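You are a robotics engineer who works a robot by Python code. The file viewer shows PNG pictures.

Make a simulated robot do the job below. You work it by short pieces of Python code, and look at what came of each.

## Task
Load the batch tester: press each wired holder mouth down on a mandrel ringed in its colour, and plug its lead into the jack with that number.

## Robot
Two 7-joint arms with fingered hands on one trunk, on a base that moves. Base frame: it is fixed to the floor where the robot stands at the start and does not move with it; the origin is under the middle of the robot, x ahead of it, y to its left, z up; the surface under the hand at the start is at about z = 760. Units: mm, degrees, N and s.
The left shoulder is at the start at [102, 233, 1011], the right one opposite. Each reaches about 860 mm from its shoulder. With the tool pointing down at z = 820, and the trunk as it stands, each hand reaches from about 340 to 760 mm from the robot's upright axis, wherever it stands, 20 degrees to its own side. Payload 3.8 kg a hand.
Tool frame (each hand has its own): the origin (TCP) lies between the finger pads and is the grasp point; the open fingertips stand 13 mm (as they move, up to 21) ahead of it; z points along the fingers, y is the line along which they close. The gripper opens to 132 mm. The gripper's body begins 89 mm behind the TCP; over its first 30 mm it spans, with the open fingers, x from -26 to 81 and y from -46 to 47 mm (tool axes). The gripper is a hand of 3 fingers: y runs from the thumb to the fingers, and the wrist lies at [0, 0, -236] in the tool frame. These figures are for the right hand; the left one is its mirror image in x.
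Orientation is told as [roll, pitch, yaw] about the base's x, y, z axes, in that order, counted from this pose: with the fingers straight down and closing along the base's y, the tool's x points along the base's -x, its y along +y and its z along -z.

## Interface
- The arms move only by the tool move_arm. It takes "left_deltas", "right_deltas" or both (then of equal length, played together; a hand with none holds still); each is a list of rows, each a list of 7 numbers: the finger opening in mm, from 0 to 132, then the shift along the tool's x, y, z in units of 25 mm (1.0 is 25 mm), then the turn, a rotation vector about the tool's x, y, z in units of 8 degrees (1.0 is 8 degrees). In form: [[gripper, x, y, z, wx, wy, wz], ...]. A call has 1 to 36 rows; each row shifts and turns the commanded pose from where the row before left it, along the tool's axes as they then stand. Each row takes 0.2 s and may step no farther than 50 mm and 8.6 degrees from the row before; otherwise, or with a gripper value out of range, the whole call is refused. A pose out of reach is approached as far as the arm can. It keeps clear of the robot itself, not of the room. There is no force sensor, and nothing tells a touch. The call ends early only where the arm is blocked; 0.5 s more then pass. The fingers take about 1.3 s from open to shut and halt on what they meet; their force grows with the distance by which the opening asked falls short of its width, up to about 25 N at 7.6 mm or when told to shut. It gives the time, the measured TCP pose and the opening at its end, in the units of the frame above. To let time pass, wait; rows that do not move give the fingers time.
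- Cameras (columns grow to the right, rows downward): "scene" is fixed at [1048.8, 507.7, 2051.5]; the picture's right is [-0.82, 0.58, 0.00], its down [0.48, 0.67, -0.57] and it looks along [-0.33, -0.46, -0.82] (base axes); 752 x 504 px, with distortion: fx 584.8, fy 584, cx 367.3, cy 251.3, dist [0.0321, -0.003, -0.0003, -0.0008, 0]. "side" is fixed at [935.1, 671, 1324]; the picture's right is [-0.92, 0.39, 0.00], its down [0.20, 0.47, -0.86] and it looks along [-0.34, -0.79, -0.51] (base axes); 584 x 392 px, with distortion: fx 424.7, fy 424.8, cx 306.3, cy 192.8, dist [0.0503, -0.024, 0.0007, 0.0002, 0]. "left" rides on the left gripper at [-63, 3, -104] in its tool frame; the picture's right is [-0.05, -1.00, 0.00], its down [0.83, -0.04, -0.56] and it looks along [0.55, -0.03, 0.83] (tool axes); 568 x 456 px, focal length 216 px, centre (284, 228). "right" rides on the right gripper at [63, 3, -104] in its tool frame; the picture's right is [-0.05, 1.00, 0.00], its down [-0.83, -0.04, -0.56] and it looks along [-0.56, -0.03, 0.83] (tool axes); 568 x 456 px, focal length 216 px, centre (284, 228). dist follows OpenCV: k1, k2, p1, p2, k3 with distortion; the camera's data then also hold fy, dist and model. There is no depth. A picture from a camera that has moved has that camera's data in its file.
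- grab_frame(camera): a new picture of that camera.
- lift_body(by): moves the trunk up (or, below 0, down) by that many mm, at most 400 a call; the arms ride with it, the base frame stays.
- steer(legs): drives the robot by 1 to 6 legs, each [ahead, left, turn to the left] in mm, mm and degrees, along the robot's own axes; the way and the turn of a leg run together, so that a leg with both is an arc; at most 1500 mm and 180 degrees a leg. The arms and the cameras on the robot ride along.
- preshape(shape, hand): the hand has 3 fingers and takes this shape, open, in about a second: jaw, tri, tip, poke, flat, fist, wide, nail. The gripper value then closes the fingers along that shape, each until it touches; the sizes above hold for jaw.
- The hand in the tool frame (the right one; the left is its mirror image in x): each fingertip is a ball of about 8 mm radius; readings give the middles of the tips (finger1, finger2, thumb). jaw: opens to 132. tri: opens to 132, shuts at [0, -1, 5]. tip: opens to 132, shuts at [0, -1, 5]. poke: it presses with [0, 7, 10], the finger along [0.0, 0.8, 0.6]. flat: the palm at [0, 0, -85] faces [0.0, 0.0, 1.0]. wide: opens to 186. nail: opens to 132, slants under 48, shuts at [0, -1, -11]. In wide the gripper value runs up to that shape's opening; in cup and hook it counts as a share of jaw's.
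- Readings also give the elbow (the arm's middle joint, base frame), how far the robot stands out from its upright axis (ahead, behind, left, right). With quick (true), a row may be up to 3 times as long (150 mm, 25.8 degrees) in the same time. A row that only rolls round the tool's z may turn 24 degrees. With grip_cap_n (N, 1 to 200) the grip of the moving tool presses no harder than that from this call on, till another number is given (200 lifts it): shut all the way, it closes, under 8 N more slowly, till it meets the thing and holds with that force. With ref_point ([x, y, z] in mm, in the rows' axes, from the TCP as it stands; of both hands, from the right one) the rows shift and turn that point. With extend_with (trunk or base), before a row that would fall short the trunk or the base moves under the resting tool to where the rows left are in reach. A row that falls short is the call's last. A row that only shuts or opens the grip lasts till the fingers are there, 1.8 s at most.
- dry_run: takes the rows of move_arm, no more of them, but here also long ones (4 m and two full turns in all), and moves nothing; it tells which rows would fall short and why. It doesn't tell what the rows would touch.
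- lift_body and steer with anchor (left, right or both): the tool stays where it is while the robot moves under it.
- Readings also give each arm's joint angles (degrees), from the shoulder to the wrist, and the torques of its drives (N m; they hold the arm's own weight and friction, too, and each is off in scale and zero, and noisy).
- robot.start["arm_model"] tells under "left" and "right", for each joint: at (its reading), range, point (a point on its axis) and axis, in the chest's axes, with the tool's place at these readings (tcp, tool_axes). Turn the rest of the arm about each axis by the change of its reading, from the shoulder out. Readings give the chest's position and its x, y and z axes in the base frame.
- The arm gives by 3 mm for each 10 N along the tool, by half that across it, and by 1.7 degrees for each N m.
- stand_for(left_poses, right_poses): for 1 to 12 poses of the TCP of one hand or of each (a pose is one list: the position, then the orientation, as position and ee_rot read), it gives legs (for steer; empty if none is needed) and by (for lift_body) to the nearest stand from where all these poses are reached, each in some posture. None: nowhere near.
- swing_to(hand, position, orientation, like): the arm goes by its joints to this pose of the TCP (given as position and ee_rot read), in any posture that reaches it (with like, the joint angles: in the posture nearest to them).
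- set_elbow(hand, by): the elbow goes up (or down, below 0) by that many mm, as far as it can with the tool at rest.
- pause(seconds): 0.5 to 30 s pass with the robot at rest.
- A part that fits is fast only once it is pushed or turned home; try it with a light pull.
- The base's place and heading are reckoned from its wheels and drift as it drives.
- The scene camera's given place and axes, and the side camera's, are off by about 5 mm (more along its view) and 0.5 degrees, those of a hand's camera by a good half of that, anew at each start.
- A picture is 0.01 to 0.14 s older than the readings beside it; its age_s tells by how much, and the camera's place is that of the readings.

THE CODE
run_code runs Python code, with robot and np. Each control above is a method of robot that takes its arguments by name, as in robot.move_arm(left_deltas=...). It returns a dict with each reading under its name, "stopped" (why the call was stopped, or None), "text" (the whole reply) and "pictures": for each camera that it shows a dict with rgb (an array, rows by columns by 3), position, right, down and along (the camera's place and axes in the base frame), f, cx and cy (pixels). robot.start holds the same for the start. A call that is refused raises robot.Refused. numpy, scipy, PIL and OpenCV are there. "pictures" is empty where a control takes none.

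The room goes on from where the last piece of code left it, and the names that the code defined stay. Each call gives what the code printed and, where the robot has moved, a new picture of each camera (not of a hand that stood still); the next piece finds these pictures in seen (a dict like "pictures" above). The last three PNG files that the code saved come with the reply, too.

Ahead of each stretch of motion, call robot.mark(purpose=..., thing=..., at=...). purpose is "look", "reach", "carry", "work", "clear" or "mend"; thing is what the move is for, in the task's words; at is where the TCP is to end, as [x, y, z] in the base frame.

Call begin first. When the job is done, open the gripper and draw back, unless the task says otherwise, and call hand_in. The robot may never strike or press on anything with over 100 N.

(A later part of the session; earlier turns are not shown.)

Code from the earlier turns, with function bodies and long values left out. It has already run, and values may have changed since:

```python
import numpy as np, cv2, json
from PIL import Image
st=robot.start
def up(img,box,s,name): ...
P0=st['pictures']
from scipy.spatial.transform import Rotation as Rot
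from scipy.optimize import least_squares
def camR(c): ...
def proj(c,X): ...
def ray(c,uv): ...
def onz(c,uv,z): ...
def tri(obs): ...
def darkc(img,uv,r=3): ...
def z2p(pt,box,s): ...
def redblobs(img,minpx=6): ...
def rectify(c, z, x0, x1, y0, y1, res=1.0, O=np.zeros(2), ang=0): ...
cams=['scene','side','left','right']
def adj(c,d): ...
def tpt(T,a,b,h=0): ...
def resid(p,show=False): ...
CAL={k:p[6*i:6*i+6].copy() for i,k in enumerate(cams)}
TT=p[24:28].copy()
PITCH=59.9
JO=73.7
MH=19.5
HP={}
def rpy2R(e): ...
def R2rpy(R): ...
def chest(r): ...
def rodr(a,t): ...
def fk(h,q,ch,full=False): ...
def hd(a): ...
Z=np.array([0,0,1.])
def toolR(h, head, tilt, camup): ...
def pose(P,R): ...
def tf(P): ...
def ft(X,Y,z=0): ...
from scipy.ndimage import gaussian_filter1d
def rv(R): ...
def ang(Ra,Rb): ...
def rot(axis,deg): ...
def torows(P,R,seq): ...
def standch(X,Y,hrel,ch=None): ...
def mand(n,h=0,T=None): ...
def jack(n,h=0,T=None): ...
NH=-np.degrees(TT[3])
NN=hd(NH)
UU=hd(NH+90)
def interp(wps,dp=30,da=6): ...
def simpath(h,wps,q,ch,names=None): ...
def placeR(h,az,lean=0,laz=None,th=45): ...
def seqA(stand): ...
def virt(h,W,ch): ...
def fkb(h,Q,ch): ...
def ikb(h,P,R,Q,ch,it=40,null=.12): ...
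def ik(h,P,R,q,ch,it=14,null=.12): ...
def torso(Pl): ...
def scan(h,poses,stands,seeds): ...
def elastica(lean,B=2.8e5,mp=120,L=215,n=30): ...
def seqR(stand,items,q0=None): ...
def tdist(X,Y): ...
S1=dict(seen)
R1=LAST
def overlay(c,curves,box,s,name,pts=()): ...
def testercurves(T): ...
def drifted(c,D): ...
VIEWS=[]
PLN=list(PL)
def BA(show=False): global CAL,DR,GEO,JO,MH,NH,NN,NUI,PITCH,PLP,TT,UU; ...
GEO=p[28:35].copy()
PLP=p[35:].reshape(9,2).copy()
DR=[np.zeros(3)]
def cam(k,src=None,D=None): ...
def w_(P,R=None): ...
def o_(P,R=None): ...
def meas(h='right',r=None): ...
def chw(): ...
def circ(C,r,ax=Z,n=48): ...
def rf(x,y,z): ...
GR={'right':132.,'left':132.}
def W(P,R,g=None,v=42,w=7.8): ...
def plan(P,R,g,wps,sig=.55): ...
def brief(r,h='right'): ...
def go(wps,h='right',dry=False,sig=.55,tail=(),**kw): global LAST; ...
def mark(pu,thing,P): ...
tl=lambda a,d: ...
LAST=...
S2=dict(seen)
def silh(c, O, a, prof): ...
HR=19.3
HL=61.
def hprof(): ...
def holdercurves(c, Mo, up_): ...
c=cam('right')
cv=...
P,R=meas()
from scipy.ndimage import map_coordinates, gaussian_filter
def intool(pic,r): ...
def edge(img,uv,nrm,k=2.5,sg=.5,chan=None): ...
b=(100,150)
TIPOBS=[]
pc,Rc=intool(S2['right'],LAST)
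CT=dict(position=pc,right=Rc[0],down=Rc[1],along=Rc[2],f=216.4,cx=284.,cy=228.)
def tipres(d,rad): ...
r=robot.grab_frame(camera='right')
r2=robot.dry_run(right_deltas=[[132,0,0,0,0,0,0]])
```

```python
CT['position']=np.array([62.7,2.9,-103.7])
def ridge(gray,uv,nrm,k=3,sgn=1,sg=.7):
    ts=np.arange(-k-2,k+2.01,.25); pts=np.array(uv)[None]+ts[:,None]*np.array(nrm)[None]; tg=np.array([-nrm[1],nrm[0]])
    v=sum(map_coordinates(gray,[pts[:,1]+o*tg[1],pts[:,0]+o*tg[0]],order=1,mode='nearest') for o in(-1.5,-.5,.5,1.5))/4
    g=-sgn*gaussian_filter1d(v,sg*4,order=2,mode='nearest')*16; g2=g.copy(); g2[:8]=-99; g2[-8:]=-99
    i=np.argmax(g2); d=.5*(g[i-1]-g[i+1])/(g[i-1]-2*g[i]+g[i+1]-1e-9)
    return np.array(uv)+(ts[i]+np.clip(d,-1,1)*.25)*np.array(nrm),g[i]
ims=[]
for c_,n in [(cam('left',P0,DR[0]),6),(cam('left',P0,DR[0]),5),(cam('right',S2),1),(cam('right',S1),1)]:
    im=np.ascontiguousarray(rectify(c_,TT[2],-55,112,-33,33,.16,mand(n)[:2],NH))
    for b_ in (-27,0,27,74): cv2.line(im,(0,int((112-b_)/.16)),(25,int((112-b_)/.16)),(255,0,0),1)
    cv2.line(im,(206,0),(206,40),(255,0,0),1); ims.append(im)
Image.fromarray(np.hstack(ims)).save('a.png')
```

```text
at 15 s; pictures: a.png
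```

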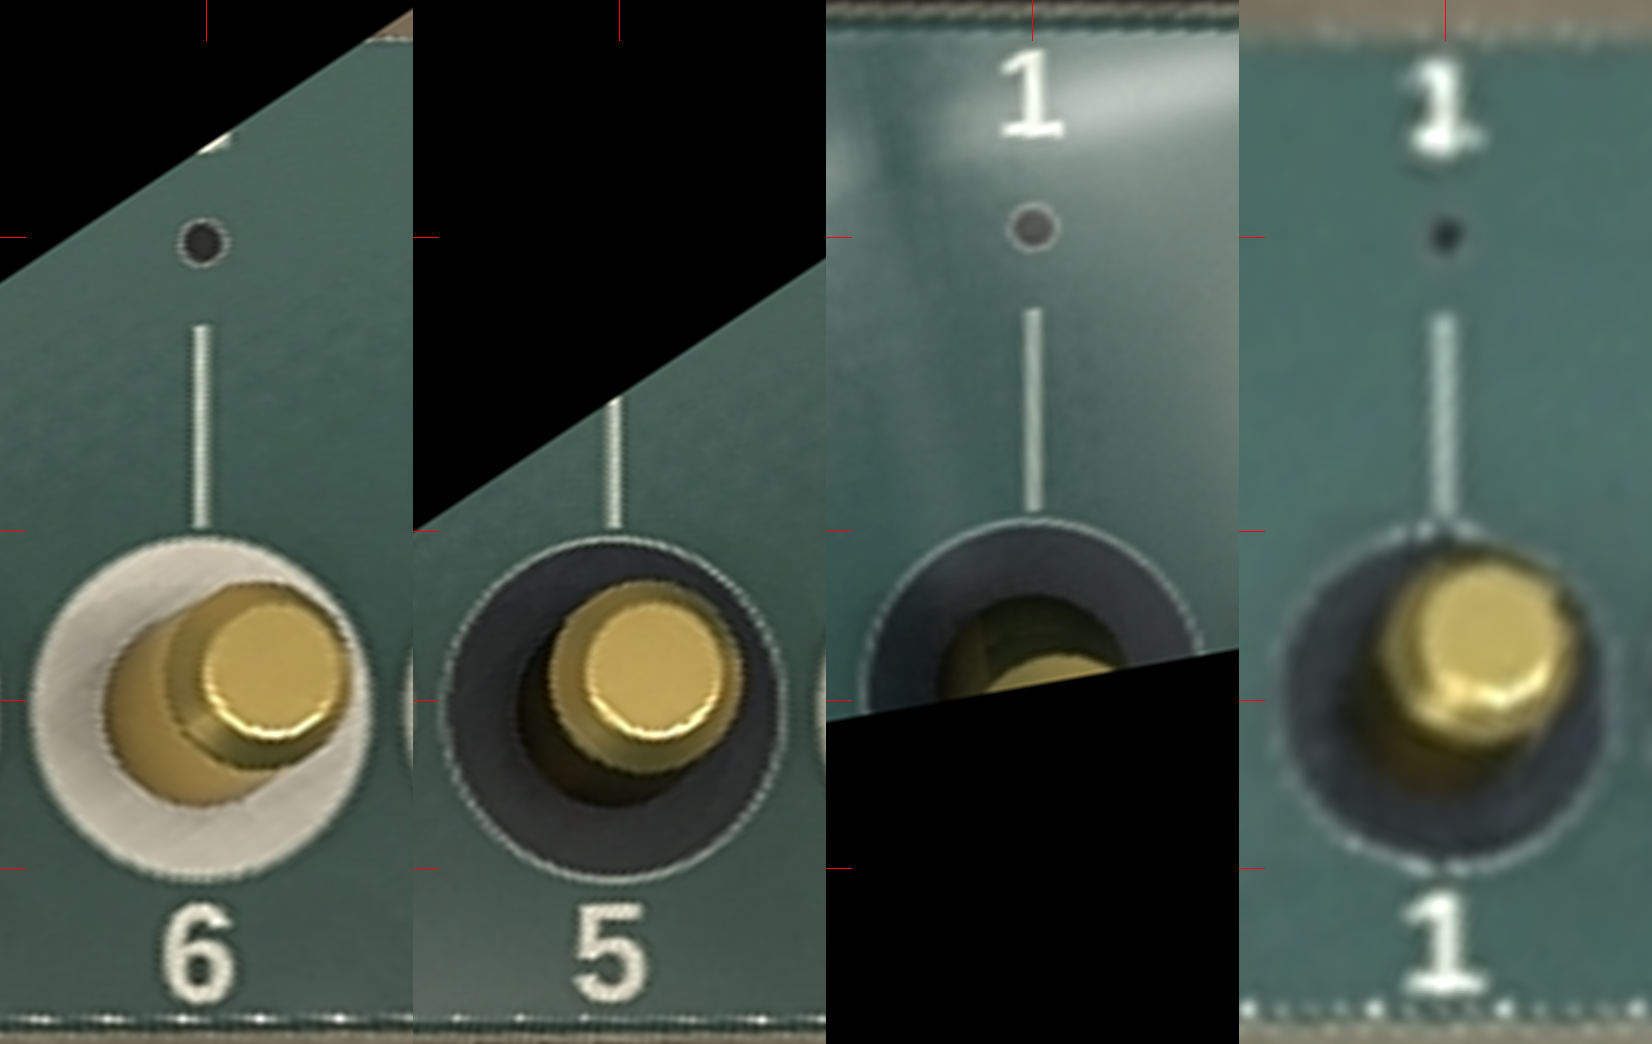

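```python
RR=27.4
def rays(c,UV):
    UV=np.atleast_2d(UV)
    if 'dist' in c: return np.array([ray(c,u) for u in UV])
    d=np.c_[(UV[:,0]-c['cx'])/c['f'],(UV[:,1]-c['cy'])/c['f'],np.ones(len(UV))]@camR(c); return d/np.linalg.norm(d,axis=1)[:,None]
def inimg(c,uv,m=4): return m<uv[0]<c['rgb'].shape[1]-m and m<uv[1]<c['rgb'].shape[0]-m
def infront(c,X): return (X-c['position'])@camR(c)[2]>20
def hidden(c,X,occ):
    d=c['position']-X
    for n,(r,hh) in occ.items():
        m=mand(n); t=np.clip(((m-X)[:2]@d[:2])/(d[:2]@d[:2]),0,hh/d[2])
        if np.linalg.norm((X+t*d-m)[:2])<r: return True
    return False
FILLED=set(); WHITE={3,6,7}
def ringobs(c,ns,k=2.5,mask=None,filled=None):
    g=c['rgb'].astype(float).mean(2); ob=[]; filled=FILLED if filled is None else filled
    occ={n:((21,64) if n in filled else (17,24)) for n in range(1,11)}
    for n in ns:
        C=mand(n)
        if not infront(c,C): continue
        items=[(C+RR*hd(a),hd(a+90),hd(a),'E') for a in np.arange(0,360,10)]+[(C+NN*b_,NN,UU,'L') for b_ in range(34,60,5)]
        for X,t,rd,ty in items:
            if not infront(c,X) or hidden(c,X,occ): continue
            a,b_,d_=proj(c,[X,X+t,X+rd])
            if not inimg(c,a) or (mask is not None and mask[int(a[1]),int(a[0])]): continue
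            tg=(b_-a)/np.linalg.norm(b_-a); nr=np.array([-tg[1],tg[0]]); sc=(d_-a)@nr
            if abs(sc)<.3 or (ty=='E' and n in WHITE): continue
            e,s=ridge(g,a,nr,k)
            if s>6: ob.append((ty,n,e,abs(sc)))
    return ob
def ringres(c,ob,T=None,pitch=None,rr=None):
    if not ob: return np.zeros(0)
    T=TT if T is None else T; pitch=pitch or PITCH; rr=rr or RR
    d=rays(c,np.array([o[2] for o in ob])); X=c['position']+d*((T[2]-c['position'][2])/d[:,2])[:,None]
    u=np.array([np.sin(T[3]),np.cos(T[3]),0]); C=T[:3]+np.outer([(5.5-o[1])*pitch for o in ob],u)
    isE=np.array([o[0]=='E' for o in ob]); return np.where(isE,np.linalg.norm(X-C,axis=1)-rr,(X-C)@u)*np.array([o[3] for o in ob])
b=(0,0)
VIEWS.append(('right',S2['right'],1,[(('J',n),z2p(q,b,4),.4) for n,q in {1:(954,380),2:(703,330),3:(444,277),4:(177,222)}.items()]+[(('P','f'),z2p((754,737),b,4),.8),(('P','i'),z2p((1106,353),(100,150),4),.8),(('P','h'),np.array([295.5,353.]),1.)]))
VIEWS=[(k,pic,s,[(t,uv,(sg*2.5 if t[0]=='C' else sg*1.5 if t[0]=='M' else sg)) for t,uv,sg in ob]) for k,pic,s,ob in VIEWS]
EOB={}
for i,ns in {2:[4,5,6,7,8,9,10],3:[4,5,6,7,8,9,10],4:[1,2,3],5:[1,2],6:[1,2,3]}.items():
    k,pic,s,_=VIEWS[i]; c=cam(k,{k:pic},DR[s]); EOB[i]=ringobs(c,ns,3 if i in(2,5,6) else 1.8); print(i,len(EOB[i]))
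TIPR=8.3
def BA(show=False):
    global CAL,TT,DR,PITCH,JO,MH,GEO,NH,NN,UU,PLP,NUI,RR,TIPR
    ns=max(v[2] for v in VIEWS); hv=[i for i,v in enumerate(VIEWS) if v[0] in('left','right')]
    def unpack(p):
        return p[:24].reshape(4,6),p[24:28],p[28:37],p[37:55].reshape(9,2),np.r_[np.zeros(3),p[55:55+3*ns]].reshape(-1,3),p[55+3*ns:].reshape(-1,6)
    def f(p,show=False):
        cal,T,g,pl,dr,nu=unpack(p); r=[(cal[:2]/np.array([5,5,8,.5,.5,.5])).ravel(),(cal[2:]/np.array([2.5,2.5,3,.3,.3,.3])).ravel(),(nu/np.array([.8,.8,.8,.12,.12,.12])).ravel(),[(g[0]-60)/.1,(g[8]-8.3)/.3],tipres(cal[3],g[8])/.8]
        for i,(k,pic,s,ob) in enumerate(VIEWS):
            d=cal[cams.index(k)]+(nu[hv.index(i)] if i in hv else 0); c=adj(pic,d)
            if i in hv: c=drifted(c,dr[s])
            X=[]
            for (t,n),uv,sg in ob:
                if t=='J': X.append(tpt(T,(5.5-n)*g[0],g[1]))
                elif t=='M': X.append(tpt(T,(5.5-n)*g[0],0,g[2]))
                elif t=='C': X.append(tpt(T,g[3]*(1 if n[1:]=='1' else -1),g[4] if n[0]=='n' else g[5]))
                elif t=='P': X.append(np.r_[pl[PLN.index(n)],g[6]])
            e=np.zeros((1,2))
            if ob: e=proj(c,X)-np.array([o[1] for o in ob]); r.append((e/np.array([o[2] for o in ob])[:,None]).ravel())
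            er=ringres(c,EOB.get(i,[]),T,g[0],g[7]); r.append(er/.5)
            if show: print(i,k,'rms',np.sqrt((e**2).mean()).round(2),'edge med',np.median(np.abs(er)).round(2) if len(er) else '',[(o[0],ee.round(1)) for o,ee in zip(ob,e) if np.abs(ee).max()>2*o[2]])
        return np.concatenate(r)
    p0=np.r_[np.concatenate([CAL[k] for k in cams]),TT,GEO[:7],RR,TIPR,PLP.ravel(),np.array((DR+[DR[-1]]*5)[1:ns+1]).ravel(),np.zeros(6*len(hv))]
    s=least_squares(f,p0,loss='cauchy',f_scale=1.5,x_scale='jac',max_nfev=30); cal,TT,GEO,PLP,dr,NUI=unpack(s.x); DR=list(dr)
    CAL={k:cal[i] for i,k in enumerate(cams)}; PITCH,JO,MH=GEO[:3]; RR,TIPR=GEO[7:9]; NH=-np.degrees(TT[3]); NN=hd(NH); UU=hd(NH+90)
    if show: f(s.x,True); print(cal); print('T',TT[:3],NH,'geo',GEO); print('drift',dr); print(NUI)
BA(True)
```

```text
2 146
3 180
4 74
5 49
6 42
0 scene rms 0.22 edge med  []
1 side rms 0.29 edge med  []
2 left rms 0.76 edge med 0.09 [(('M', 5), array([-1. ,  1.6])), (('M', 6), array([-1.4,  0.7])), (('M', 7), array([-1.3,  0.9])), (('M', 8), array([-1.3,  0.2]))]
3 right rms 0.45 edge med 0.09 []
4 right rms 0.64 edge med 0.09 [(('M', 8), array([-0. ,  2.5])), (('M', 9), array([-0. ,  1.9])), (('M', 10), array([-0.7,  1.5]))]
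5 left rms 1.15 edge med 0.11 [(('M', 1), array([-3.1, -0.4]))]
6 right rms 0.22 edge med 0.07 []
[[-1.86  1.19 -9.75 -0.07  0.54  0.68]
 [ 3.23  3.08  2.96  0.11  0.28 -0.27]
 [-0.21 -2.13  1.54 -0.09 -0.07 -0.19]
 [ 0.84  1.04 -3.65 -0.05 -0.23  0.03]]
T [513.45 -98.09 809.49] -30.539910142735188 geo [ 59.99  73.95  19.2  308.47 -50.53 106.05 767.77  27.22   8.29]
drift [[  0.     0.     0.  ]
 [ 19.18 -21.65   2.06]]
[[ 0.06 -0.19 -0.08 -0.02 -0.05 -0.02]
 [-0.02 -0.1  -0.24 -0.04 -0.01 -0.06]
 [-0.31  0.25  0.43  0.02  0.03  0.01]
 [-0.08  0.02  0.18  0.01  0.03 -0.01]
 [ 0.37 -0.04 -0.31  0.   -0.03 -0.03]]
at 15 s; pictures: none, as the robot has not moved
```

```python
def frame(a):
    a=np.array(a,float)/np.linalg.norm(a); e=np.cross(a,[.31,.52,.8]); e/=np.linalg.norm(e); return np.stack([e,np.cross(a,e),a],1)
def revolve(prof,n=72):
    t=np.linspace(0,2*np.pi,n,endpoint=False); return np.concatenate([np.c_[r*np.cos(t),r*np.sin(t),np.full(n,s)] for s,r in prof])
def holder_parts(r=None,L=None):
    r=r or HR; L=L or HL; rc=10.
    return [revolve([(0,r),(L-16,r)]+[(L-rc+rc*np.sin(x),r-.4-rc+rc*np.cos(x)) for x in np.linspace(0,1.57,6)]),revolve([(L+2,4.8),(L+15,4.8)],24)]
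PR,PLn,PINR,PINL=7.2,28.,2.6,11.
def plug_parts(r=None,L=None,pl=None):  # origin: barrel's front face; axis toward the lead
    r=r or PR; L=L or PLn; pl=pl or PINL
    return [revolve([(0,r),(L,r)]),revolve([(-pl,1.),(-pl+1.5,PINR),(0,PINR)],24),revolve([(L,4.),(L+9,2.9)],24)]
def samples(c,O,F,parts,use,step=1.5,mask=None):
    hulls=[];out=[]
    for B in parts:
        uv=proj(c,O+B@F.T); idx=cv2.convexHull(uv.astype(np.float32),returnPoints=False)[:,0]; hulls.append((idx,uv[idx]))
    for j in use:
        idx,uv=hulls[j]; B=parts[j]; cen=uv.mean(0); seg=np.roll(uv,-1,0)-uv; ln=np.linalg.norm(seg,axis=1); cum=np.r_[0,np.cumsum(ln)]
        for s in np.arange(0,cum[-1],step):
            i=min(np.searchsorted(cum,s,'right')-1,len(idx)-1); f=(s-cum[i])/max(ln[i],1e-9); pt=uv[i]+f*seg[i]; n=np.array([seg[i,1],-seg[i,0]])/max(ln[i],1e-9)
            if n@(pt-cen)<0: n=-n
            if not inimg(c,pt) or (mask is not None and mask[int(round(pt[1])),int(round(pt[0]))]): continue
            if any(cv2.pointPolygonTest(hulls[k][1].astype(np.float32),tuple(map(float,pt)),True)>-1.5 for k in range(len(parts)) if k!=j): continue
            out.append((j,idx[i],idx[(i+1)%len(idx)],f,pt,n))
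    return out
def edges(img,pts,nrm,k,sg=.55):
    ts=np.arange(-k-1,k+1.01,.25); tg=np.c_[-nrm[:,1],nrm[:,0]]; X=pts[:,None]+ts[None,:,None]*nrm[:,None]
    v=sum(np.stack([map_coordinates(img[...,i],[X[...,1]+o*tg[:,1:2],X[...,0]+o*tg[:,0:1]],order=1,mode='nearest') for i in range(img.shape[2])],-1) for o in(-1,0,1))/3
    g=np.linalg.norm(gaussian_filter1d(v,sg*4,axis=1,order=1,mode='nearest'),axis=2)*4; g2=g*np.exp(-.5*(ts/(1.3*k))**2); g2[:,:4]=0; g2[:,-4:]=0
    i=g2.argmax(1); a=np.arange(len(i)); d=.5*(g[a,i-1]-g[a,i+1])/(g[a,i-1]-2*g[a,i]+g[a,i+1]-1e-9)
    return pts+(ts[i]+np.clip(d,-1,1)*.25)[:,None]*nrm,g[a,i]
def redness(img):
    f=img.astype(float); return np.clip(f[...,0]-(f[...,1]+f[...,2])/2,0,None)[...,None]
def fitbody(cs,O,a,partsf,use=(0,),ks=(4,2.5,1.5,1.5),prior=None,shape0=(),masks=None,feat=None,gmin=4,sg=.55):
    O=np.array(O,float); a=np.array(a,float); sh=np.array(shape0,float); masks=masks or [None]*len(cs)
    imgs=[(feat(c['rgb']) if feat else c['rgb'].astype(float)) for c in cs]
    for k in ks:
        F=frame(a); parts=partsf(*sh); D=[]
        for c,m,img in zip(cs,masks,imgs):
            S=samples(c,O,F,parts,use,mask=m)
            if not S: D.append(([],np.zeros((0,2)),np.zeros((0,2)))); continue
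            N=np.array([s[5] for s in S]); E,g=edges(img,np.array([s[4] for s in S]),N,k,sg); ok=g>gmin
            D.append(([s for s,o in zip(S,ok) if o],E[ok],N[ok]))
        def un(x):
            F2=F@Rot.from_rotvec(np.r_[np.radians(x[3:5]),0]).as_matrix(); return O+x[:3],F2,sh+x[5:]
        def f(x):
            O2,F2,sh2=un(x); pp=partsf(*sh2) if len(sh) else parts; r=[]
            for c,(S,E,N) in zip(cs,D):
                if not S: continue
                B=np.array([pp[j][i0]*(1-t)+pp[j][i1]*t for j,i0,i1,t,_,_ in S]); r.append(((E-proj(c,O2+B@F2.T))*N).sum(1)/.5)
            return np.concatenate(r+[np.array(prior(O2,F2[:,2]),float) if prior else [],x*.02])
        s=least_squares(f,np.zeros(5+len(sh)),loss='cauchy',f_scale=1.2,diff_step=None,max_nfev=25); O,F2,sh=un(s.x); a=F2[:,2]
    n=sum(len(d[0]) for d in D); cov=np.linalg.inv(s.jac.T@s.jac)
    return dict(O=O,a=a,sh=sh,n=n,med=np.median(np.abs(s.fun[:n]))*.5,inl=(np.abs(s.fun[:n])<1.5).mean(),sd=np.sqrt(np.diag(cov)),E=[d[1] for d in D])
def bodycurves(c,O,a,parts,col=(0,255,0)):
    F=frame(a); out=[]
    for B in parts:
        X=O+B@F.T; idx=cv2.convexHull(proj(c,X).astype(np.float32),returnPoints=False)[:,0]; out.append((X[np.r_[idx,idx[0]]],col))
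    return out
def show(c,curves,cen,half,name,pts=(),size=1100):
    u,v=proj(c,cen)[0]; Hh,Ww=c['rgb'].shape[:2]; hx,hy=half if hasattr(half,'__len__') else (half,half)
    x0=int(np.clip(u-hx,0,Ww-2*hx)); y0=int(np.clip(v-hy,0,Hh-2*hy)); s=max(1,int(size/2/max(hx,hy)))
    overlay(c,curves,(x0,y0,x0+2*hx,y0+2*hy),s,name,pts); return (x0,y0),s
def rep(f): print('O',f['O'],'a',np.round(f['a'],3),'sh',f['sh'],'n',f['n'],'med',round(f['med'],2),'inl',round(f['inl'],2),'sd',f['sd'])
ZT=760.5
cR=drifted(adj(S2['right'],CAL['right']+NUI[4]),DR[1]); cL=drifted(adj(S1['left'],CAL['left']+NUI[3]),DR[1]); cR1=drifted(adj(S1['right'],CAL['right']+NUI[2]),DR[1])
C0={k:adj(P0[k],CAL[k]) for k in cams}; cv=[]; HF={}
for k in ('K2','W1'):
    f=fitbody([cR,cL,C0['side']],HP[k][0]+hd(HP[k][1])*29,-hd(HP[k][1]),holder_parts,shape0=(18.8,59)); rep(f); HF[k]=f
    cv+=bodycurves(cR,f['O'],f['a'],holder_parts(*f['sh']))
for k,hdg_ in (('f',165),('i',-17)):
    Pc=np.r_[PLP[PLN.index(k)],767.8]; f=fitbody([cR,cR1]+([cL] if k=='i' else []),Pc+hd(hdg_)*14,-hd(hdg_),plug_parts,shape0=(7.2,28),feat=redness,gmin=10); rep(f); cv+=bodycurves(cR,f['O'],f['a'],plug_parts(*f['sh']))
overlay(cR,cv,(170,130,400,270),7,'a.png')
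```

```text
O [787.71 116.23 778.61] a [ 0.95 -0.3  -0.01] sh [17.94 57.24] n 265 med 0.27 inl 0.83 sd [0.13 0.17 0.3  0.47 0.27 0.06 0.23]
O [860.95 166.95 777.47] a [-0.95  0.3   0.02] sh [18.66 57.41] n 280 med 0.24 inl 0.9 sd [0.16 0.14 0.29 0.53 0.28 0.06 0.2 ]
O [762.51  -1.75 776.55] a [ 0.81 -0.41 -0.41] sh [ 6.58 23.23] n 36 med 0.07 inl 1.0 sd [ 1.14  1.65  3.81 15.66  3.27  0.15  3.49]
O [938.67 197.82 767.58] a [-0.95  0.3   0.  ] sh [ 6.89 25.14] n 84 med 0.07 inl 0.98 sd [0.29 0.16 0.51 1.7  1.2  0.07 0.53]
at 15 s; pictures: a.png
```

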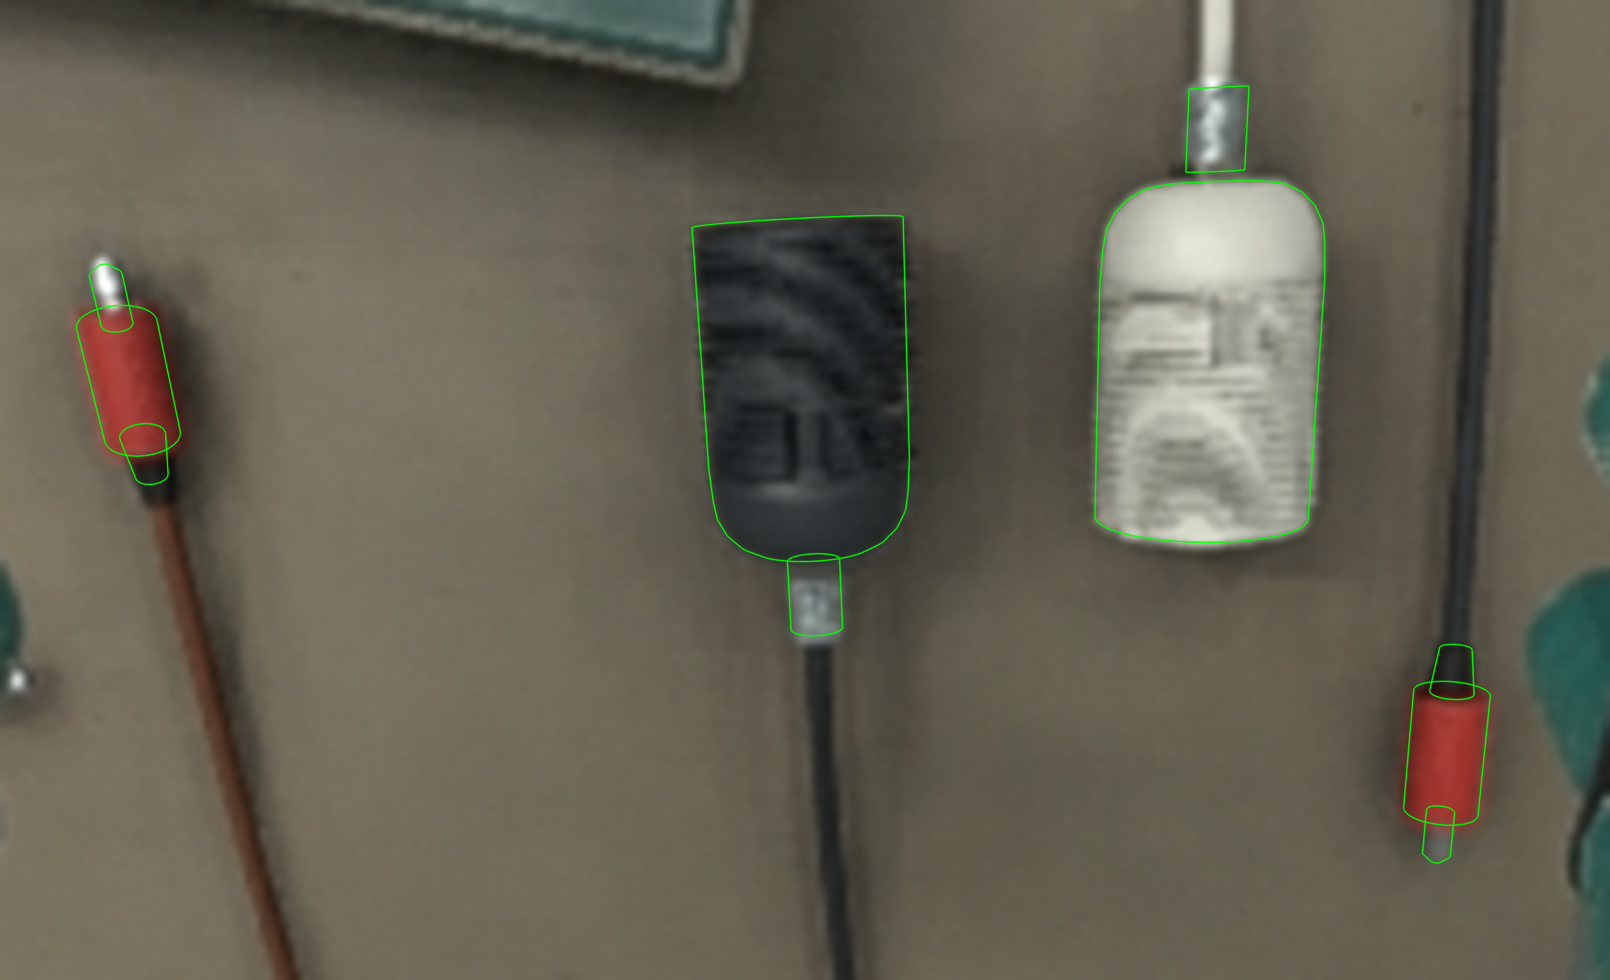

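```python
HR,HL=18.5,57.5; PR,PLn=6.95,25.5
def grasp_holder_pose(O,a,th,s=32,zt=12,up_=1.2):
    head=np.degrees(np.arctan2(-a[1],-a[0])); R=toolR('right',head,th,True); G=O-hd(head)*s; G[2]=ZT+18.3+up_
    return G-R[:,2]*zt,R,head
ZT=760.2
Pg,Rg,head=grasp_holder_pose(HF['K2']['O'],HF['K2']['a'],36)
wp=[W(Pg+Z*45,toolR('right',head,33,True),52,v=32,w=6),W(Pg,Rg,52,v=16)]
_=go(wp,dry=True)
mark('reach','black wired holder',Pg); go(wp); print(LAST['right_fingertips'])
```

```text
9 rows; own ik end [ 130.   30. -114.   42.  -54.  110.   92.] min margin 4.2 err 0.0
every row is in reach
t 17.7 P [825.7 103.4 789. ] grip 53.1 q [ 128   30 -108   40  -59  112   92] stopped None
  rows 9 off [ 0.7 -1.1 -0.4] [-0.02  0.22  0.06]
[[12.4, 32.8, 4.6], [-12.1, 32.7, 4.9], [0.0, -36.9, 4.0]]
at 18 s; pictures: scene, right, side
```

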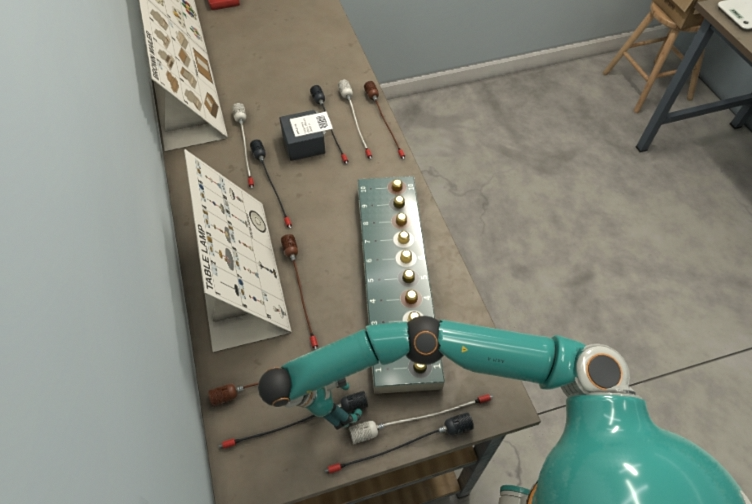

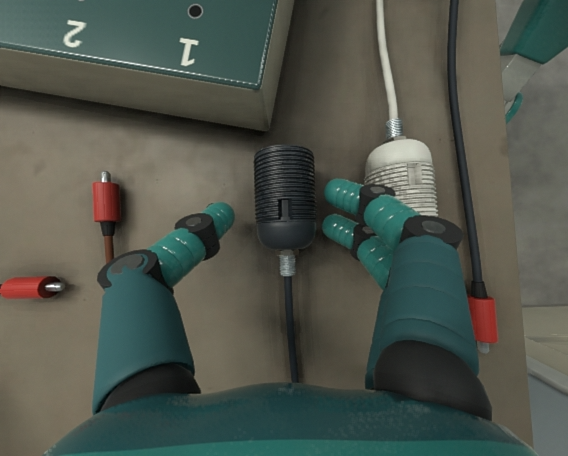

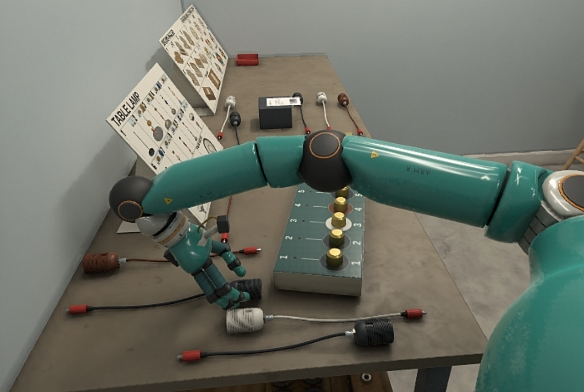

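```python
S3=dict(seen); R3=LAST
def ctool(pic):
    c=adj(CT,CAL['right']); c['rgb']=pic['rgb']; return c
ct=ctool(S3['right'])
def onx(c,uv,x):
    d=ray(c,uv); return c['position']+d*(x-c['position'][0])/d[0]
for nm,uv,x in [('thumb tip',(220,215),0),('thumb k1',(195,222),10),('thumb k2',(129,264),12),('f1 tip',(340,193),12),('f1 k1',(376,191),22),('f1 k2',(432,226),24)]: print(nm,onx(ct,uv,x))
def tealmask(img,d=2):
    f=img.astype(int); m=((f[...,1]-f[...,0]>14)&(f[...,2]-f[...,0]>10)).astype(np.uint8); return cv2.dilate(m,np.ones((2*d+1,2*d+1),np.uint8))>0
P,R=meas(); c=cam('right')
f=fitbody([c],HF['K2']['O'],HF['K2']['a'],holder_parts,prior=lambda O,a:[(O[2]-778.5)/1.5,a[2]/.01]); rep(f)
print('mouth in tool',R.T@(f['O']-P),R.T@f['a'])
f2=fitbody([c],HF['W1']['O'],HF['W1']['a'],holder_parts,prior=lambda O,a:[(O[2]-778.5)/1,a[2]/.01],masks=[tealmask(c['rgb'],4)]); rep(f2)
print('W1 in tool',R.T@(f2['O']-P),R.T@f2['a'])
cv=bodycurves(c,f['O'],f['a'],holder_parts())+bodycurves(c,HF['W1']['O'],HF['W1']['a'],holder_parts())+[(circ(P+R@np.array(t),8.3,P+R@np.array(t)-c['position']),(255,255,0)) for t in LAST['right_fingertips']]
overlay(c,cv,(170,110,460,300),5,'a.png'); overlay(c,testercurves(TT),(0,0,330,330),4,'b.png'); overlay(cam('side'),[],(140,200,290,350),8,'c.png')
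```

```text
thumb tip [  0.   -37.16   5.25]
thumb k1 [ 10.   -41.59 -18.16]
thumb k2 [ 12.   -54.82 -48.93]
f1 tip [12.   32.86  2.62]
f1 k1 [ 22.    43.27 -18.26]
f1 k2 [ 24.    49.08 -50.2 ]
O [789.59 116.49 779.38] a [ 0.95 -0.3  -0.01] sh [] n 197 med 0.32 inl 0.84 sd [0.08 0.08 0.32 0.46 0.32]
mouth in tool [25.28  1.69 30.42] [-0.81 -0.01 -0.59]
O [861.58 166.43 781.05] a [-0.94  0.32 -0.08] sh [] n 99 med 0.18 inl 0.85 sd [0.23 0.97 1.38 0.57 1.74]
W1 in tool [-17.08  70.84  -2.78] [0.76 0.02 0.65]
at 18 s; pictures: a.png, b.png, c.png
```

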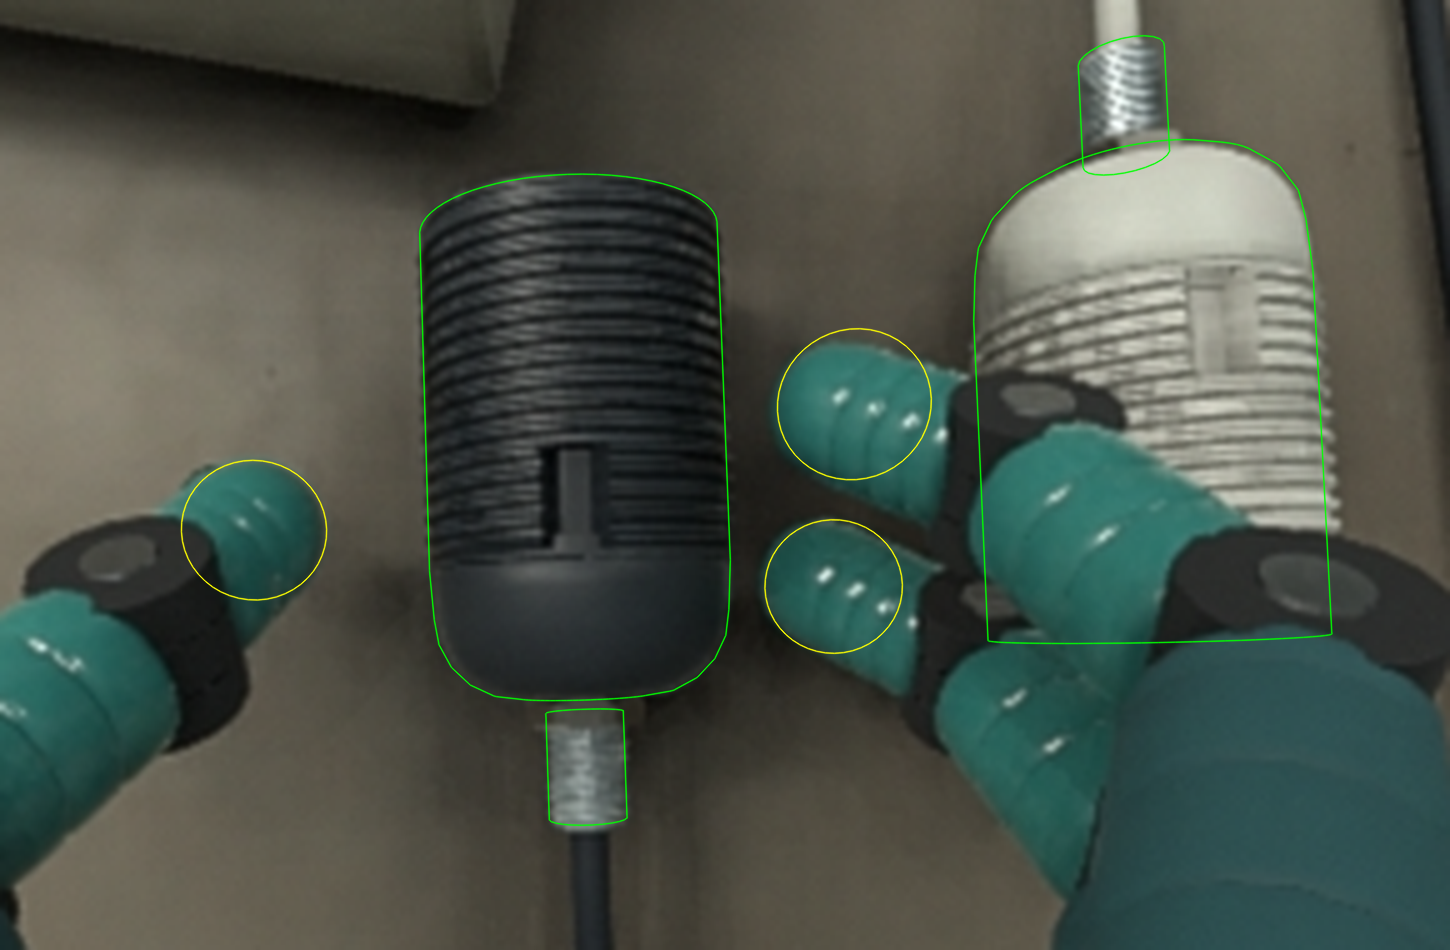

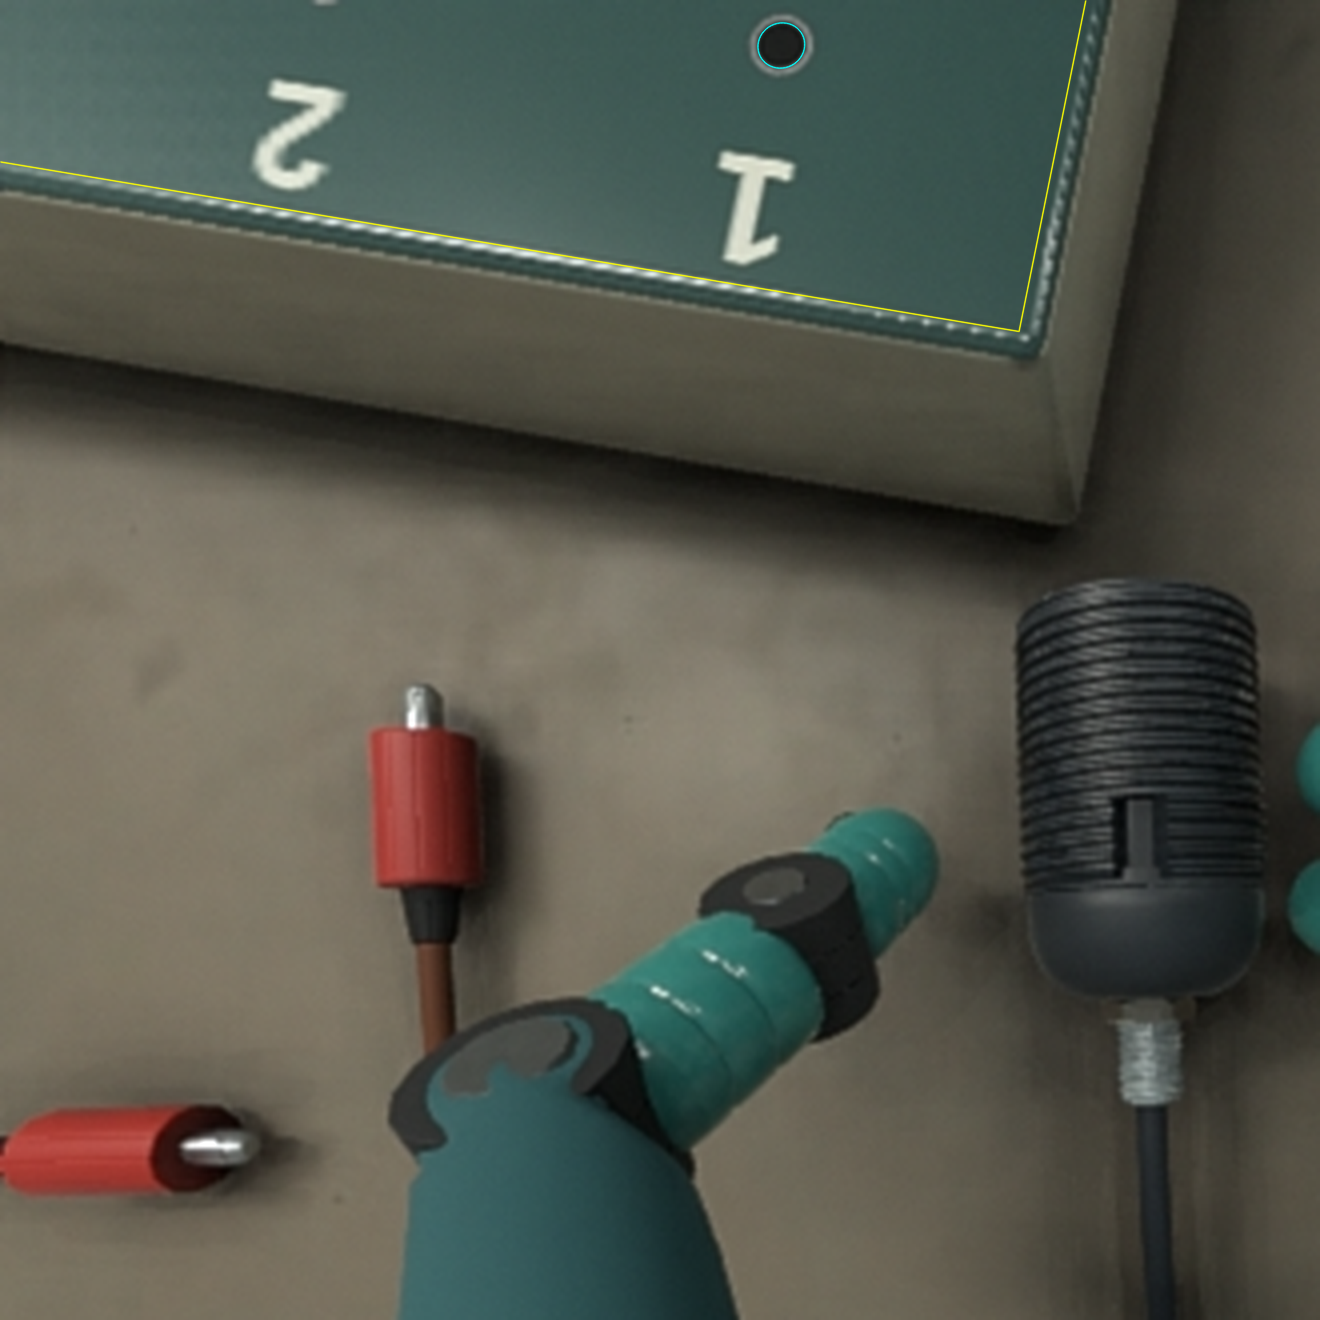

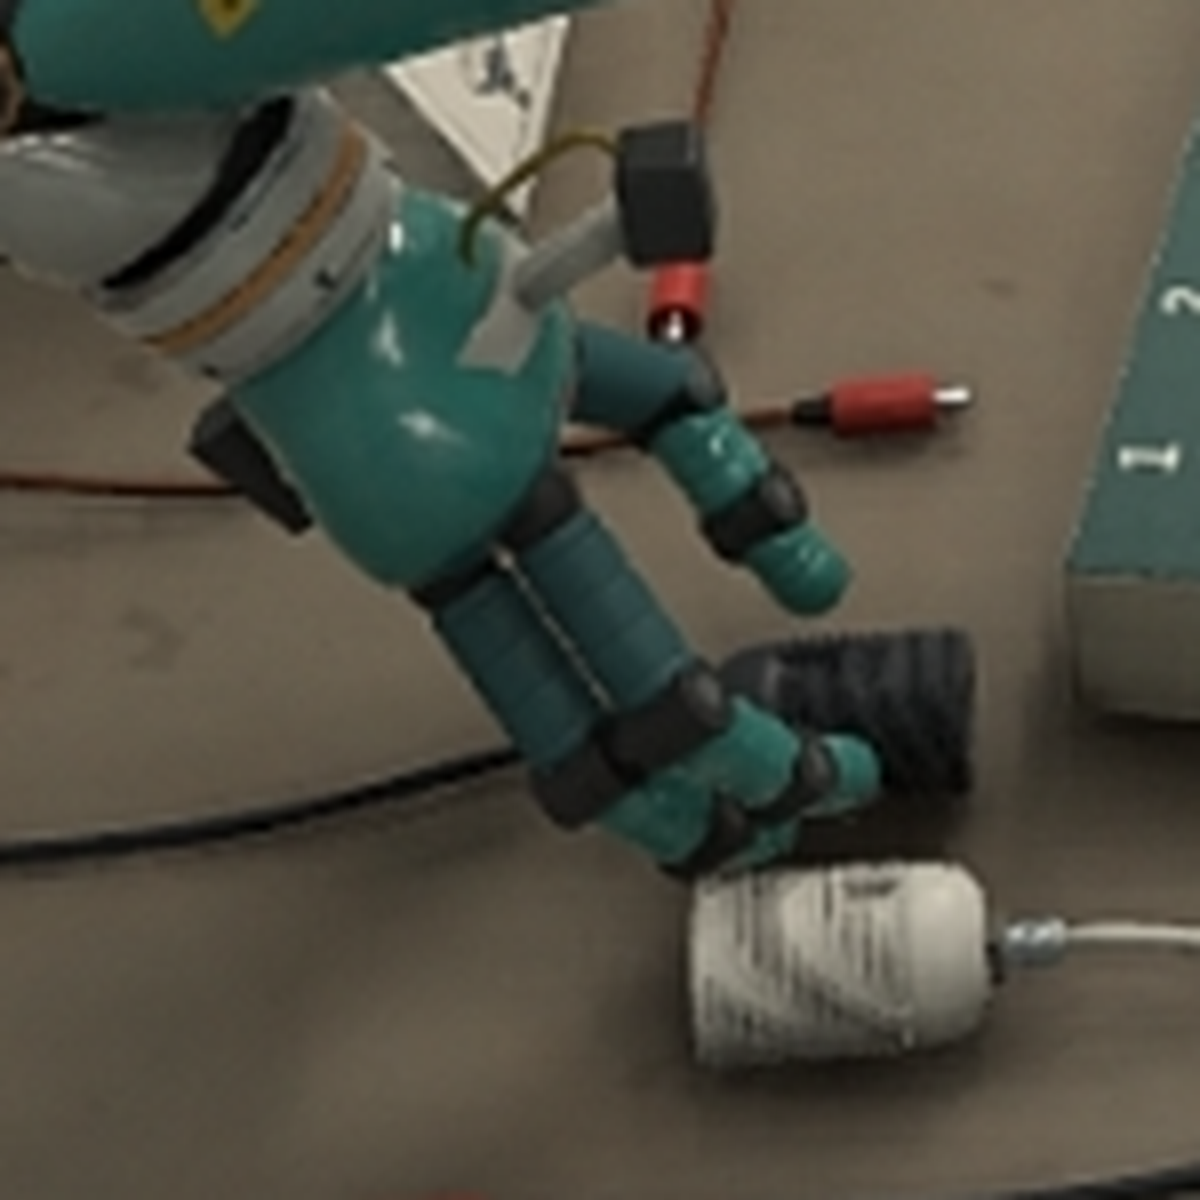

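```python
rows=[[47,-.25/25,.9/25,3/25,0,0,0],[45,-.25/25,.9/25,3/25,0,0,0],[20,0,0,0,0,0,0]]
LAST=robot.move_arm(right_deltas=rows); GR['right']=20; brief(LAST); print(LAST['right_fingertips'],LAST['right_joint torques'])
```

```text
t 19.4 P [823.2 107.3 784.5] grip 31.2 q [ 128   31 -108   42  -59  111   94] stopped None
[[12.9, 23.1, 5.7], [-12.0, 24.6, 5.1], [-0.2, -22.9, 3.7]] [18.09, 3.93, 3.34, -2.53, 0.05, 0.55, 0.01]
at 19 s; pictures: scene, right, side
```

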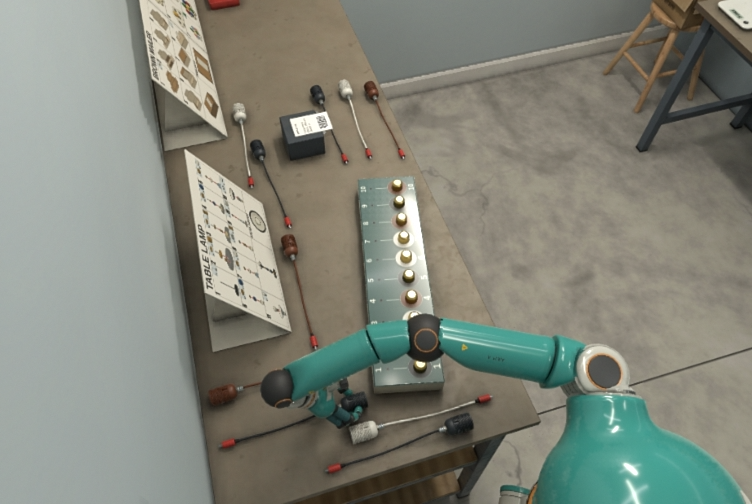

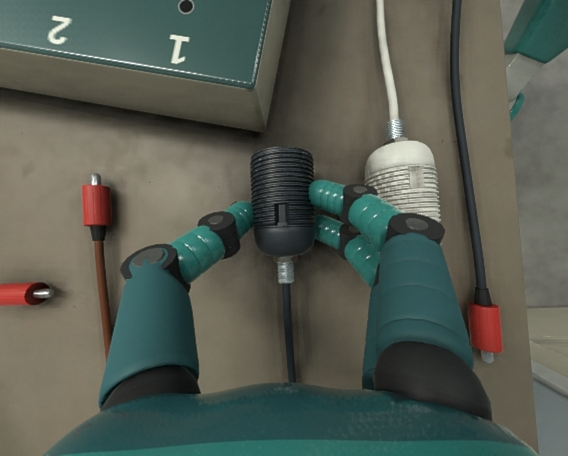

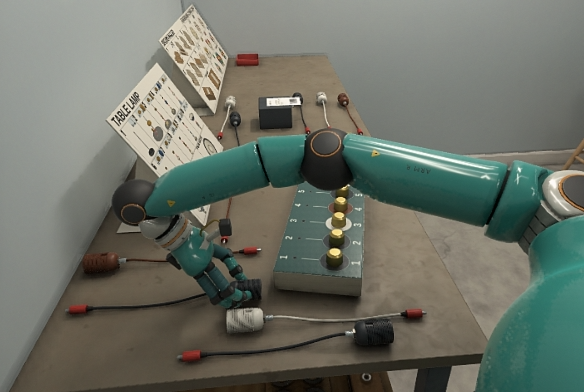

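```python
def tipmask(c,tips,extra=1.5):
    m=tealmask(c['rgb'],2).astype(np.uint8)
    return m>0
def inhand_holder(O0,a0,pic=None,name='a.png',shape=False):
    ct=ctool(pic or seen['right']); 
    f=fitbody([ct],O0,a0,holder_parts,use=(0,1),ks=(5,3,2,1.5),masks=[tealmask(ct['rgb'],2)&False],shape0=(HR,HL) if shape else (),prior=lambda O,a:list((a-a0)/.08)+list((O-O0)/3)); rep(f)
    show(ct,bodycurves(ct,f['O'],f['a'],holder_parts(*f['sh'])),f['O']+f['a']*32,85,name,pts=f['E'][0],size=1020); return f
fh=inhand_holder(np.array([25.8,0,24.4]),np.array([-.81,-.01,-.586]))
print(np.degrees(np.arctan2(-fh['a'][2],-fh['a'][0])))
def align(a,b):
    v=np.cross(a,b); s=np.linalg.norm(v); return np.eye(3) if s<1e-9 else rot(v,np.degrees(np.arctan2(s,a@b)))
def holdpose(f,mouth,az,lean=0,laz=None):
    R=toolR('right',az,50,False); R=align(R@f['a'],Z)@R
    if lean: R=rot(np.cross(Z,hd(NH if laz is None else laz)),lean)@R
    return mouth-R@f['O'],R
P,R=meas(); AZ=NH+45
Ph,Rh=holdpose(fh,mand(1,34),AZ)
P1,R1_=holdpose(fh,mand(1,62)+NN*75,NH+25,38,NH+10)
wp=[W(P+Z*25,rot(R[:,1],0)@R,v=18),W(P+Z*85-hd(head)*5,toolR('right',head,15,True),v=30),W(P1,R1_,v=30),W(Ph+Z*6,holdpose(fh,mand(1,34),AZ,3)[1],v=25),W(Ph,Rh,v=12)]
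seq=go(wp,dry=True)
for a,b_,_ in seq: print(np.round(tf(a+b_@fh['O'])),np.round(b_@fh['a'],2),np.round(tf(a+b_@np.array([85,0,-104]))))
```

```text
O [26.56  0.93 21.91] a [-0.89 -0.01 -0.46] sh [] n 227 med 0.3 inl 0.76 sd [0.23 0.06 0.34 0.38 0.36]
27.505083639719018
17 rows; own ik end [ 130.  131. -113.  131.  -25.   36.   11.] min margin 3.8 err 0.0
every row is in reach
[718. 352. 788.] [ 0.94 -0.3  -0.15] [745. 351. 924.]
[718. 352. 802.] [ 0.94 -0.3  -0.14] [743. 351. 939.]
[720. 352. 820.] [ 0.95 -0.3  -0.05] [733. 351. 958.]
[722. 352. 837.] [ 0.95 -0.3   0.08] [717. 351. 976.]
[722. 350. 852.] [ 0.93 -0.3   0.21] [699. 348. 988.]
[712. 344. 857.] [ 0.9  -0.28  0.34] [671. 337. 990.]
[698. 335. 860.] [ 0.85 -0.27  0.45] [640. 323. 986.]
[684. 327. 863.] [ 0.79 -0.25  0.57] [612. 309. 980.]
[671. 319. 866.] [ 0.71 -0.23  0.67] [584. 295. 972.]
[658. 312. 869.] [ 0.62 -0.22  0.75] [559. 282. 962.]
[644. 310. 868.] [ 0.53 -0.19  0.83] [536. 274. 948.]
[629. 313. 863.] [ 0.44 -0.14  0.89] [516. 268. 929.]
[615. 316. 859.] [ 0.34 -0.1   0.94] [498. 263. 910.]
[601. 319. 855.] [ 0.23 -0.07  0.97] [482. 258. 891.]
[587. 323. 851.] [ 0.12 -0.04  0.99] [469. 253. 872.]
[580. 325. 846.] [ 0.03 -0.01  1.  ] [463. 251. 856.]
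[580. 325. 843.] [-0. -0.  1.] [462. 251. 850.]
at 19 s; pictures: scene, side, a.png
```

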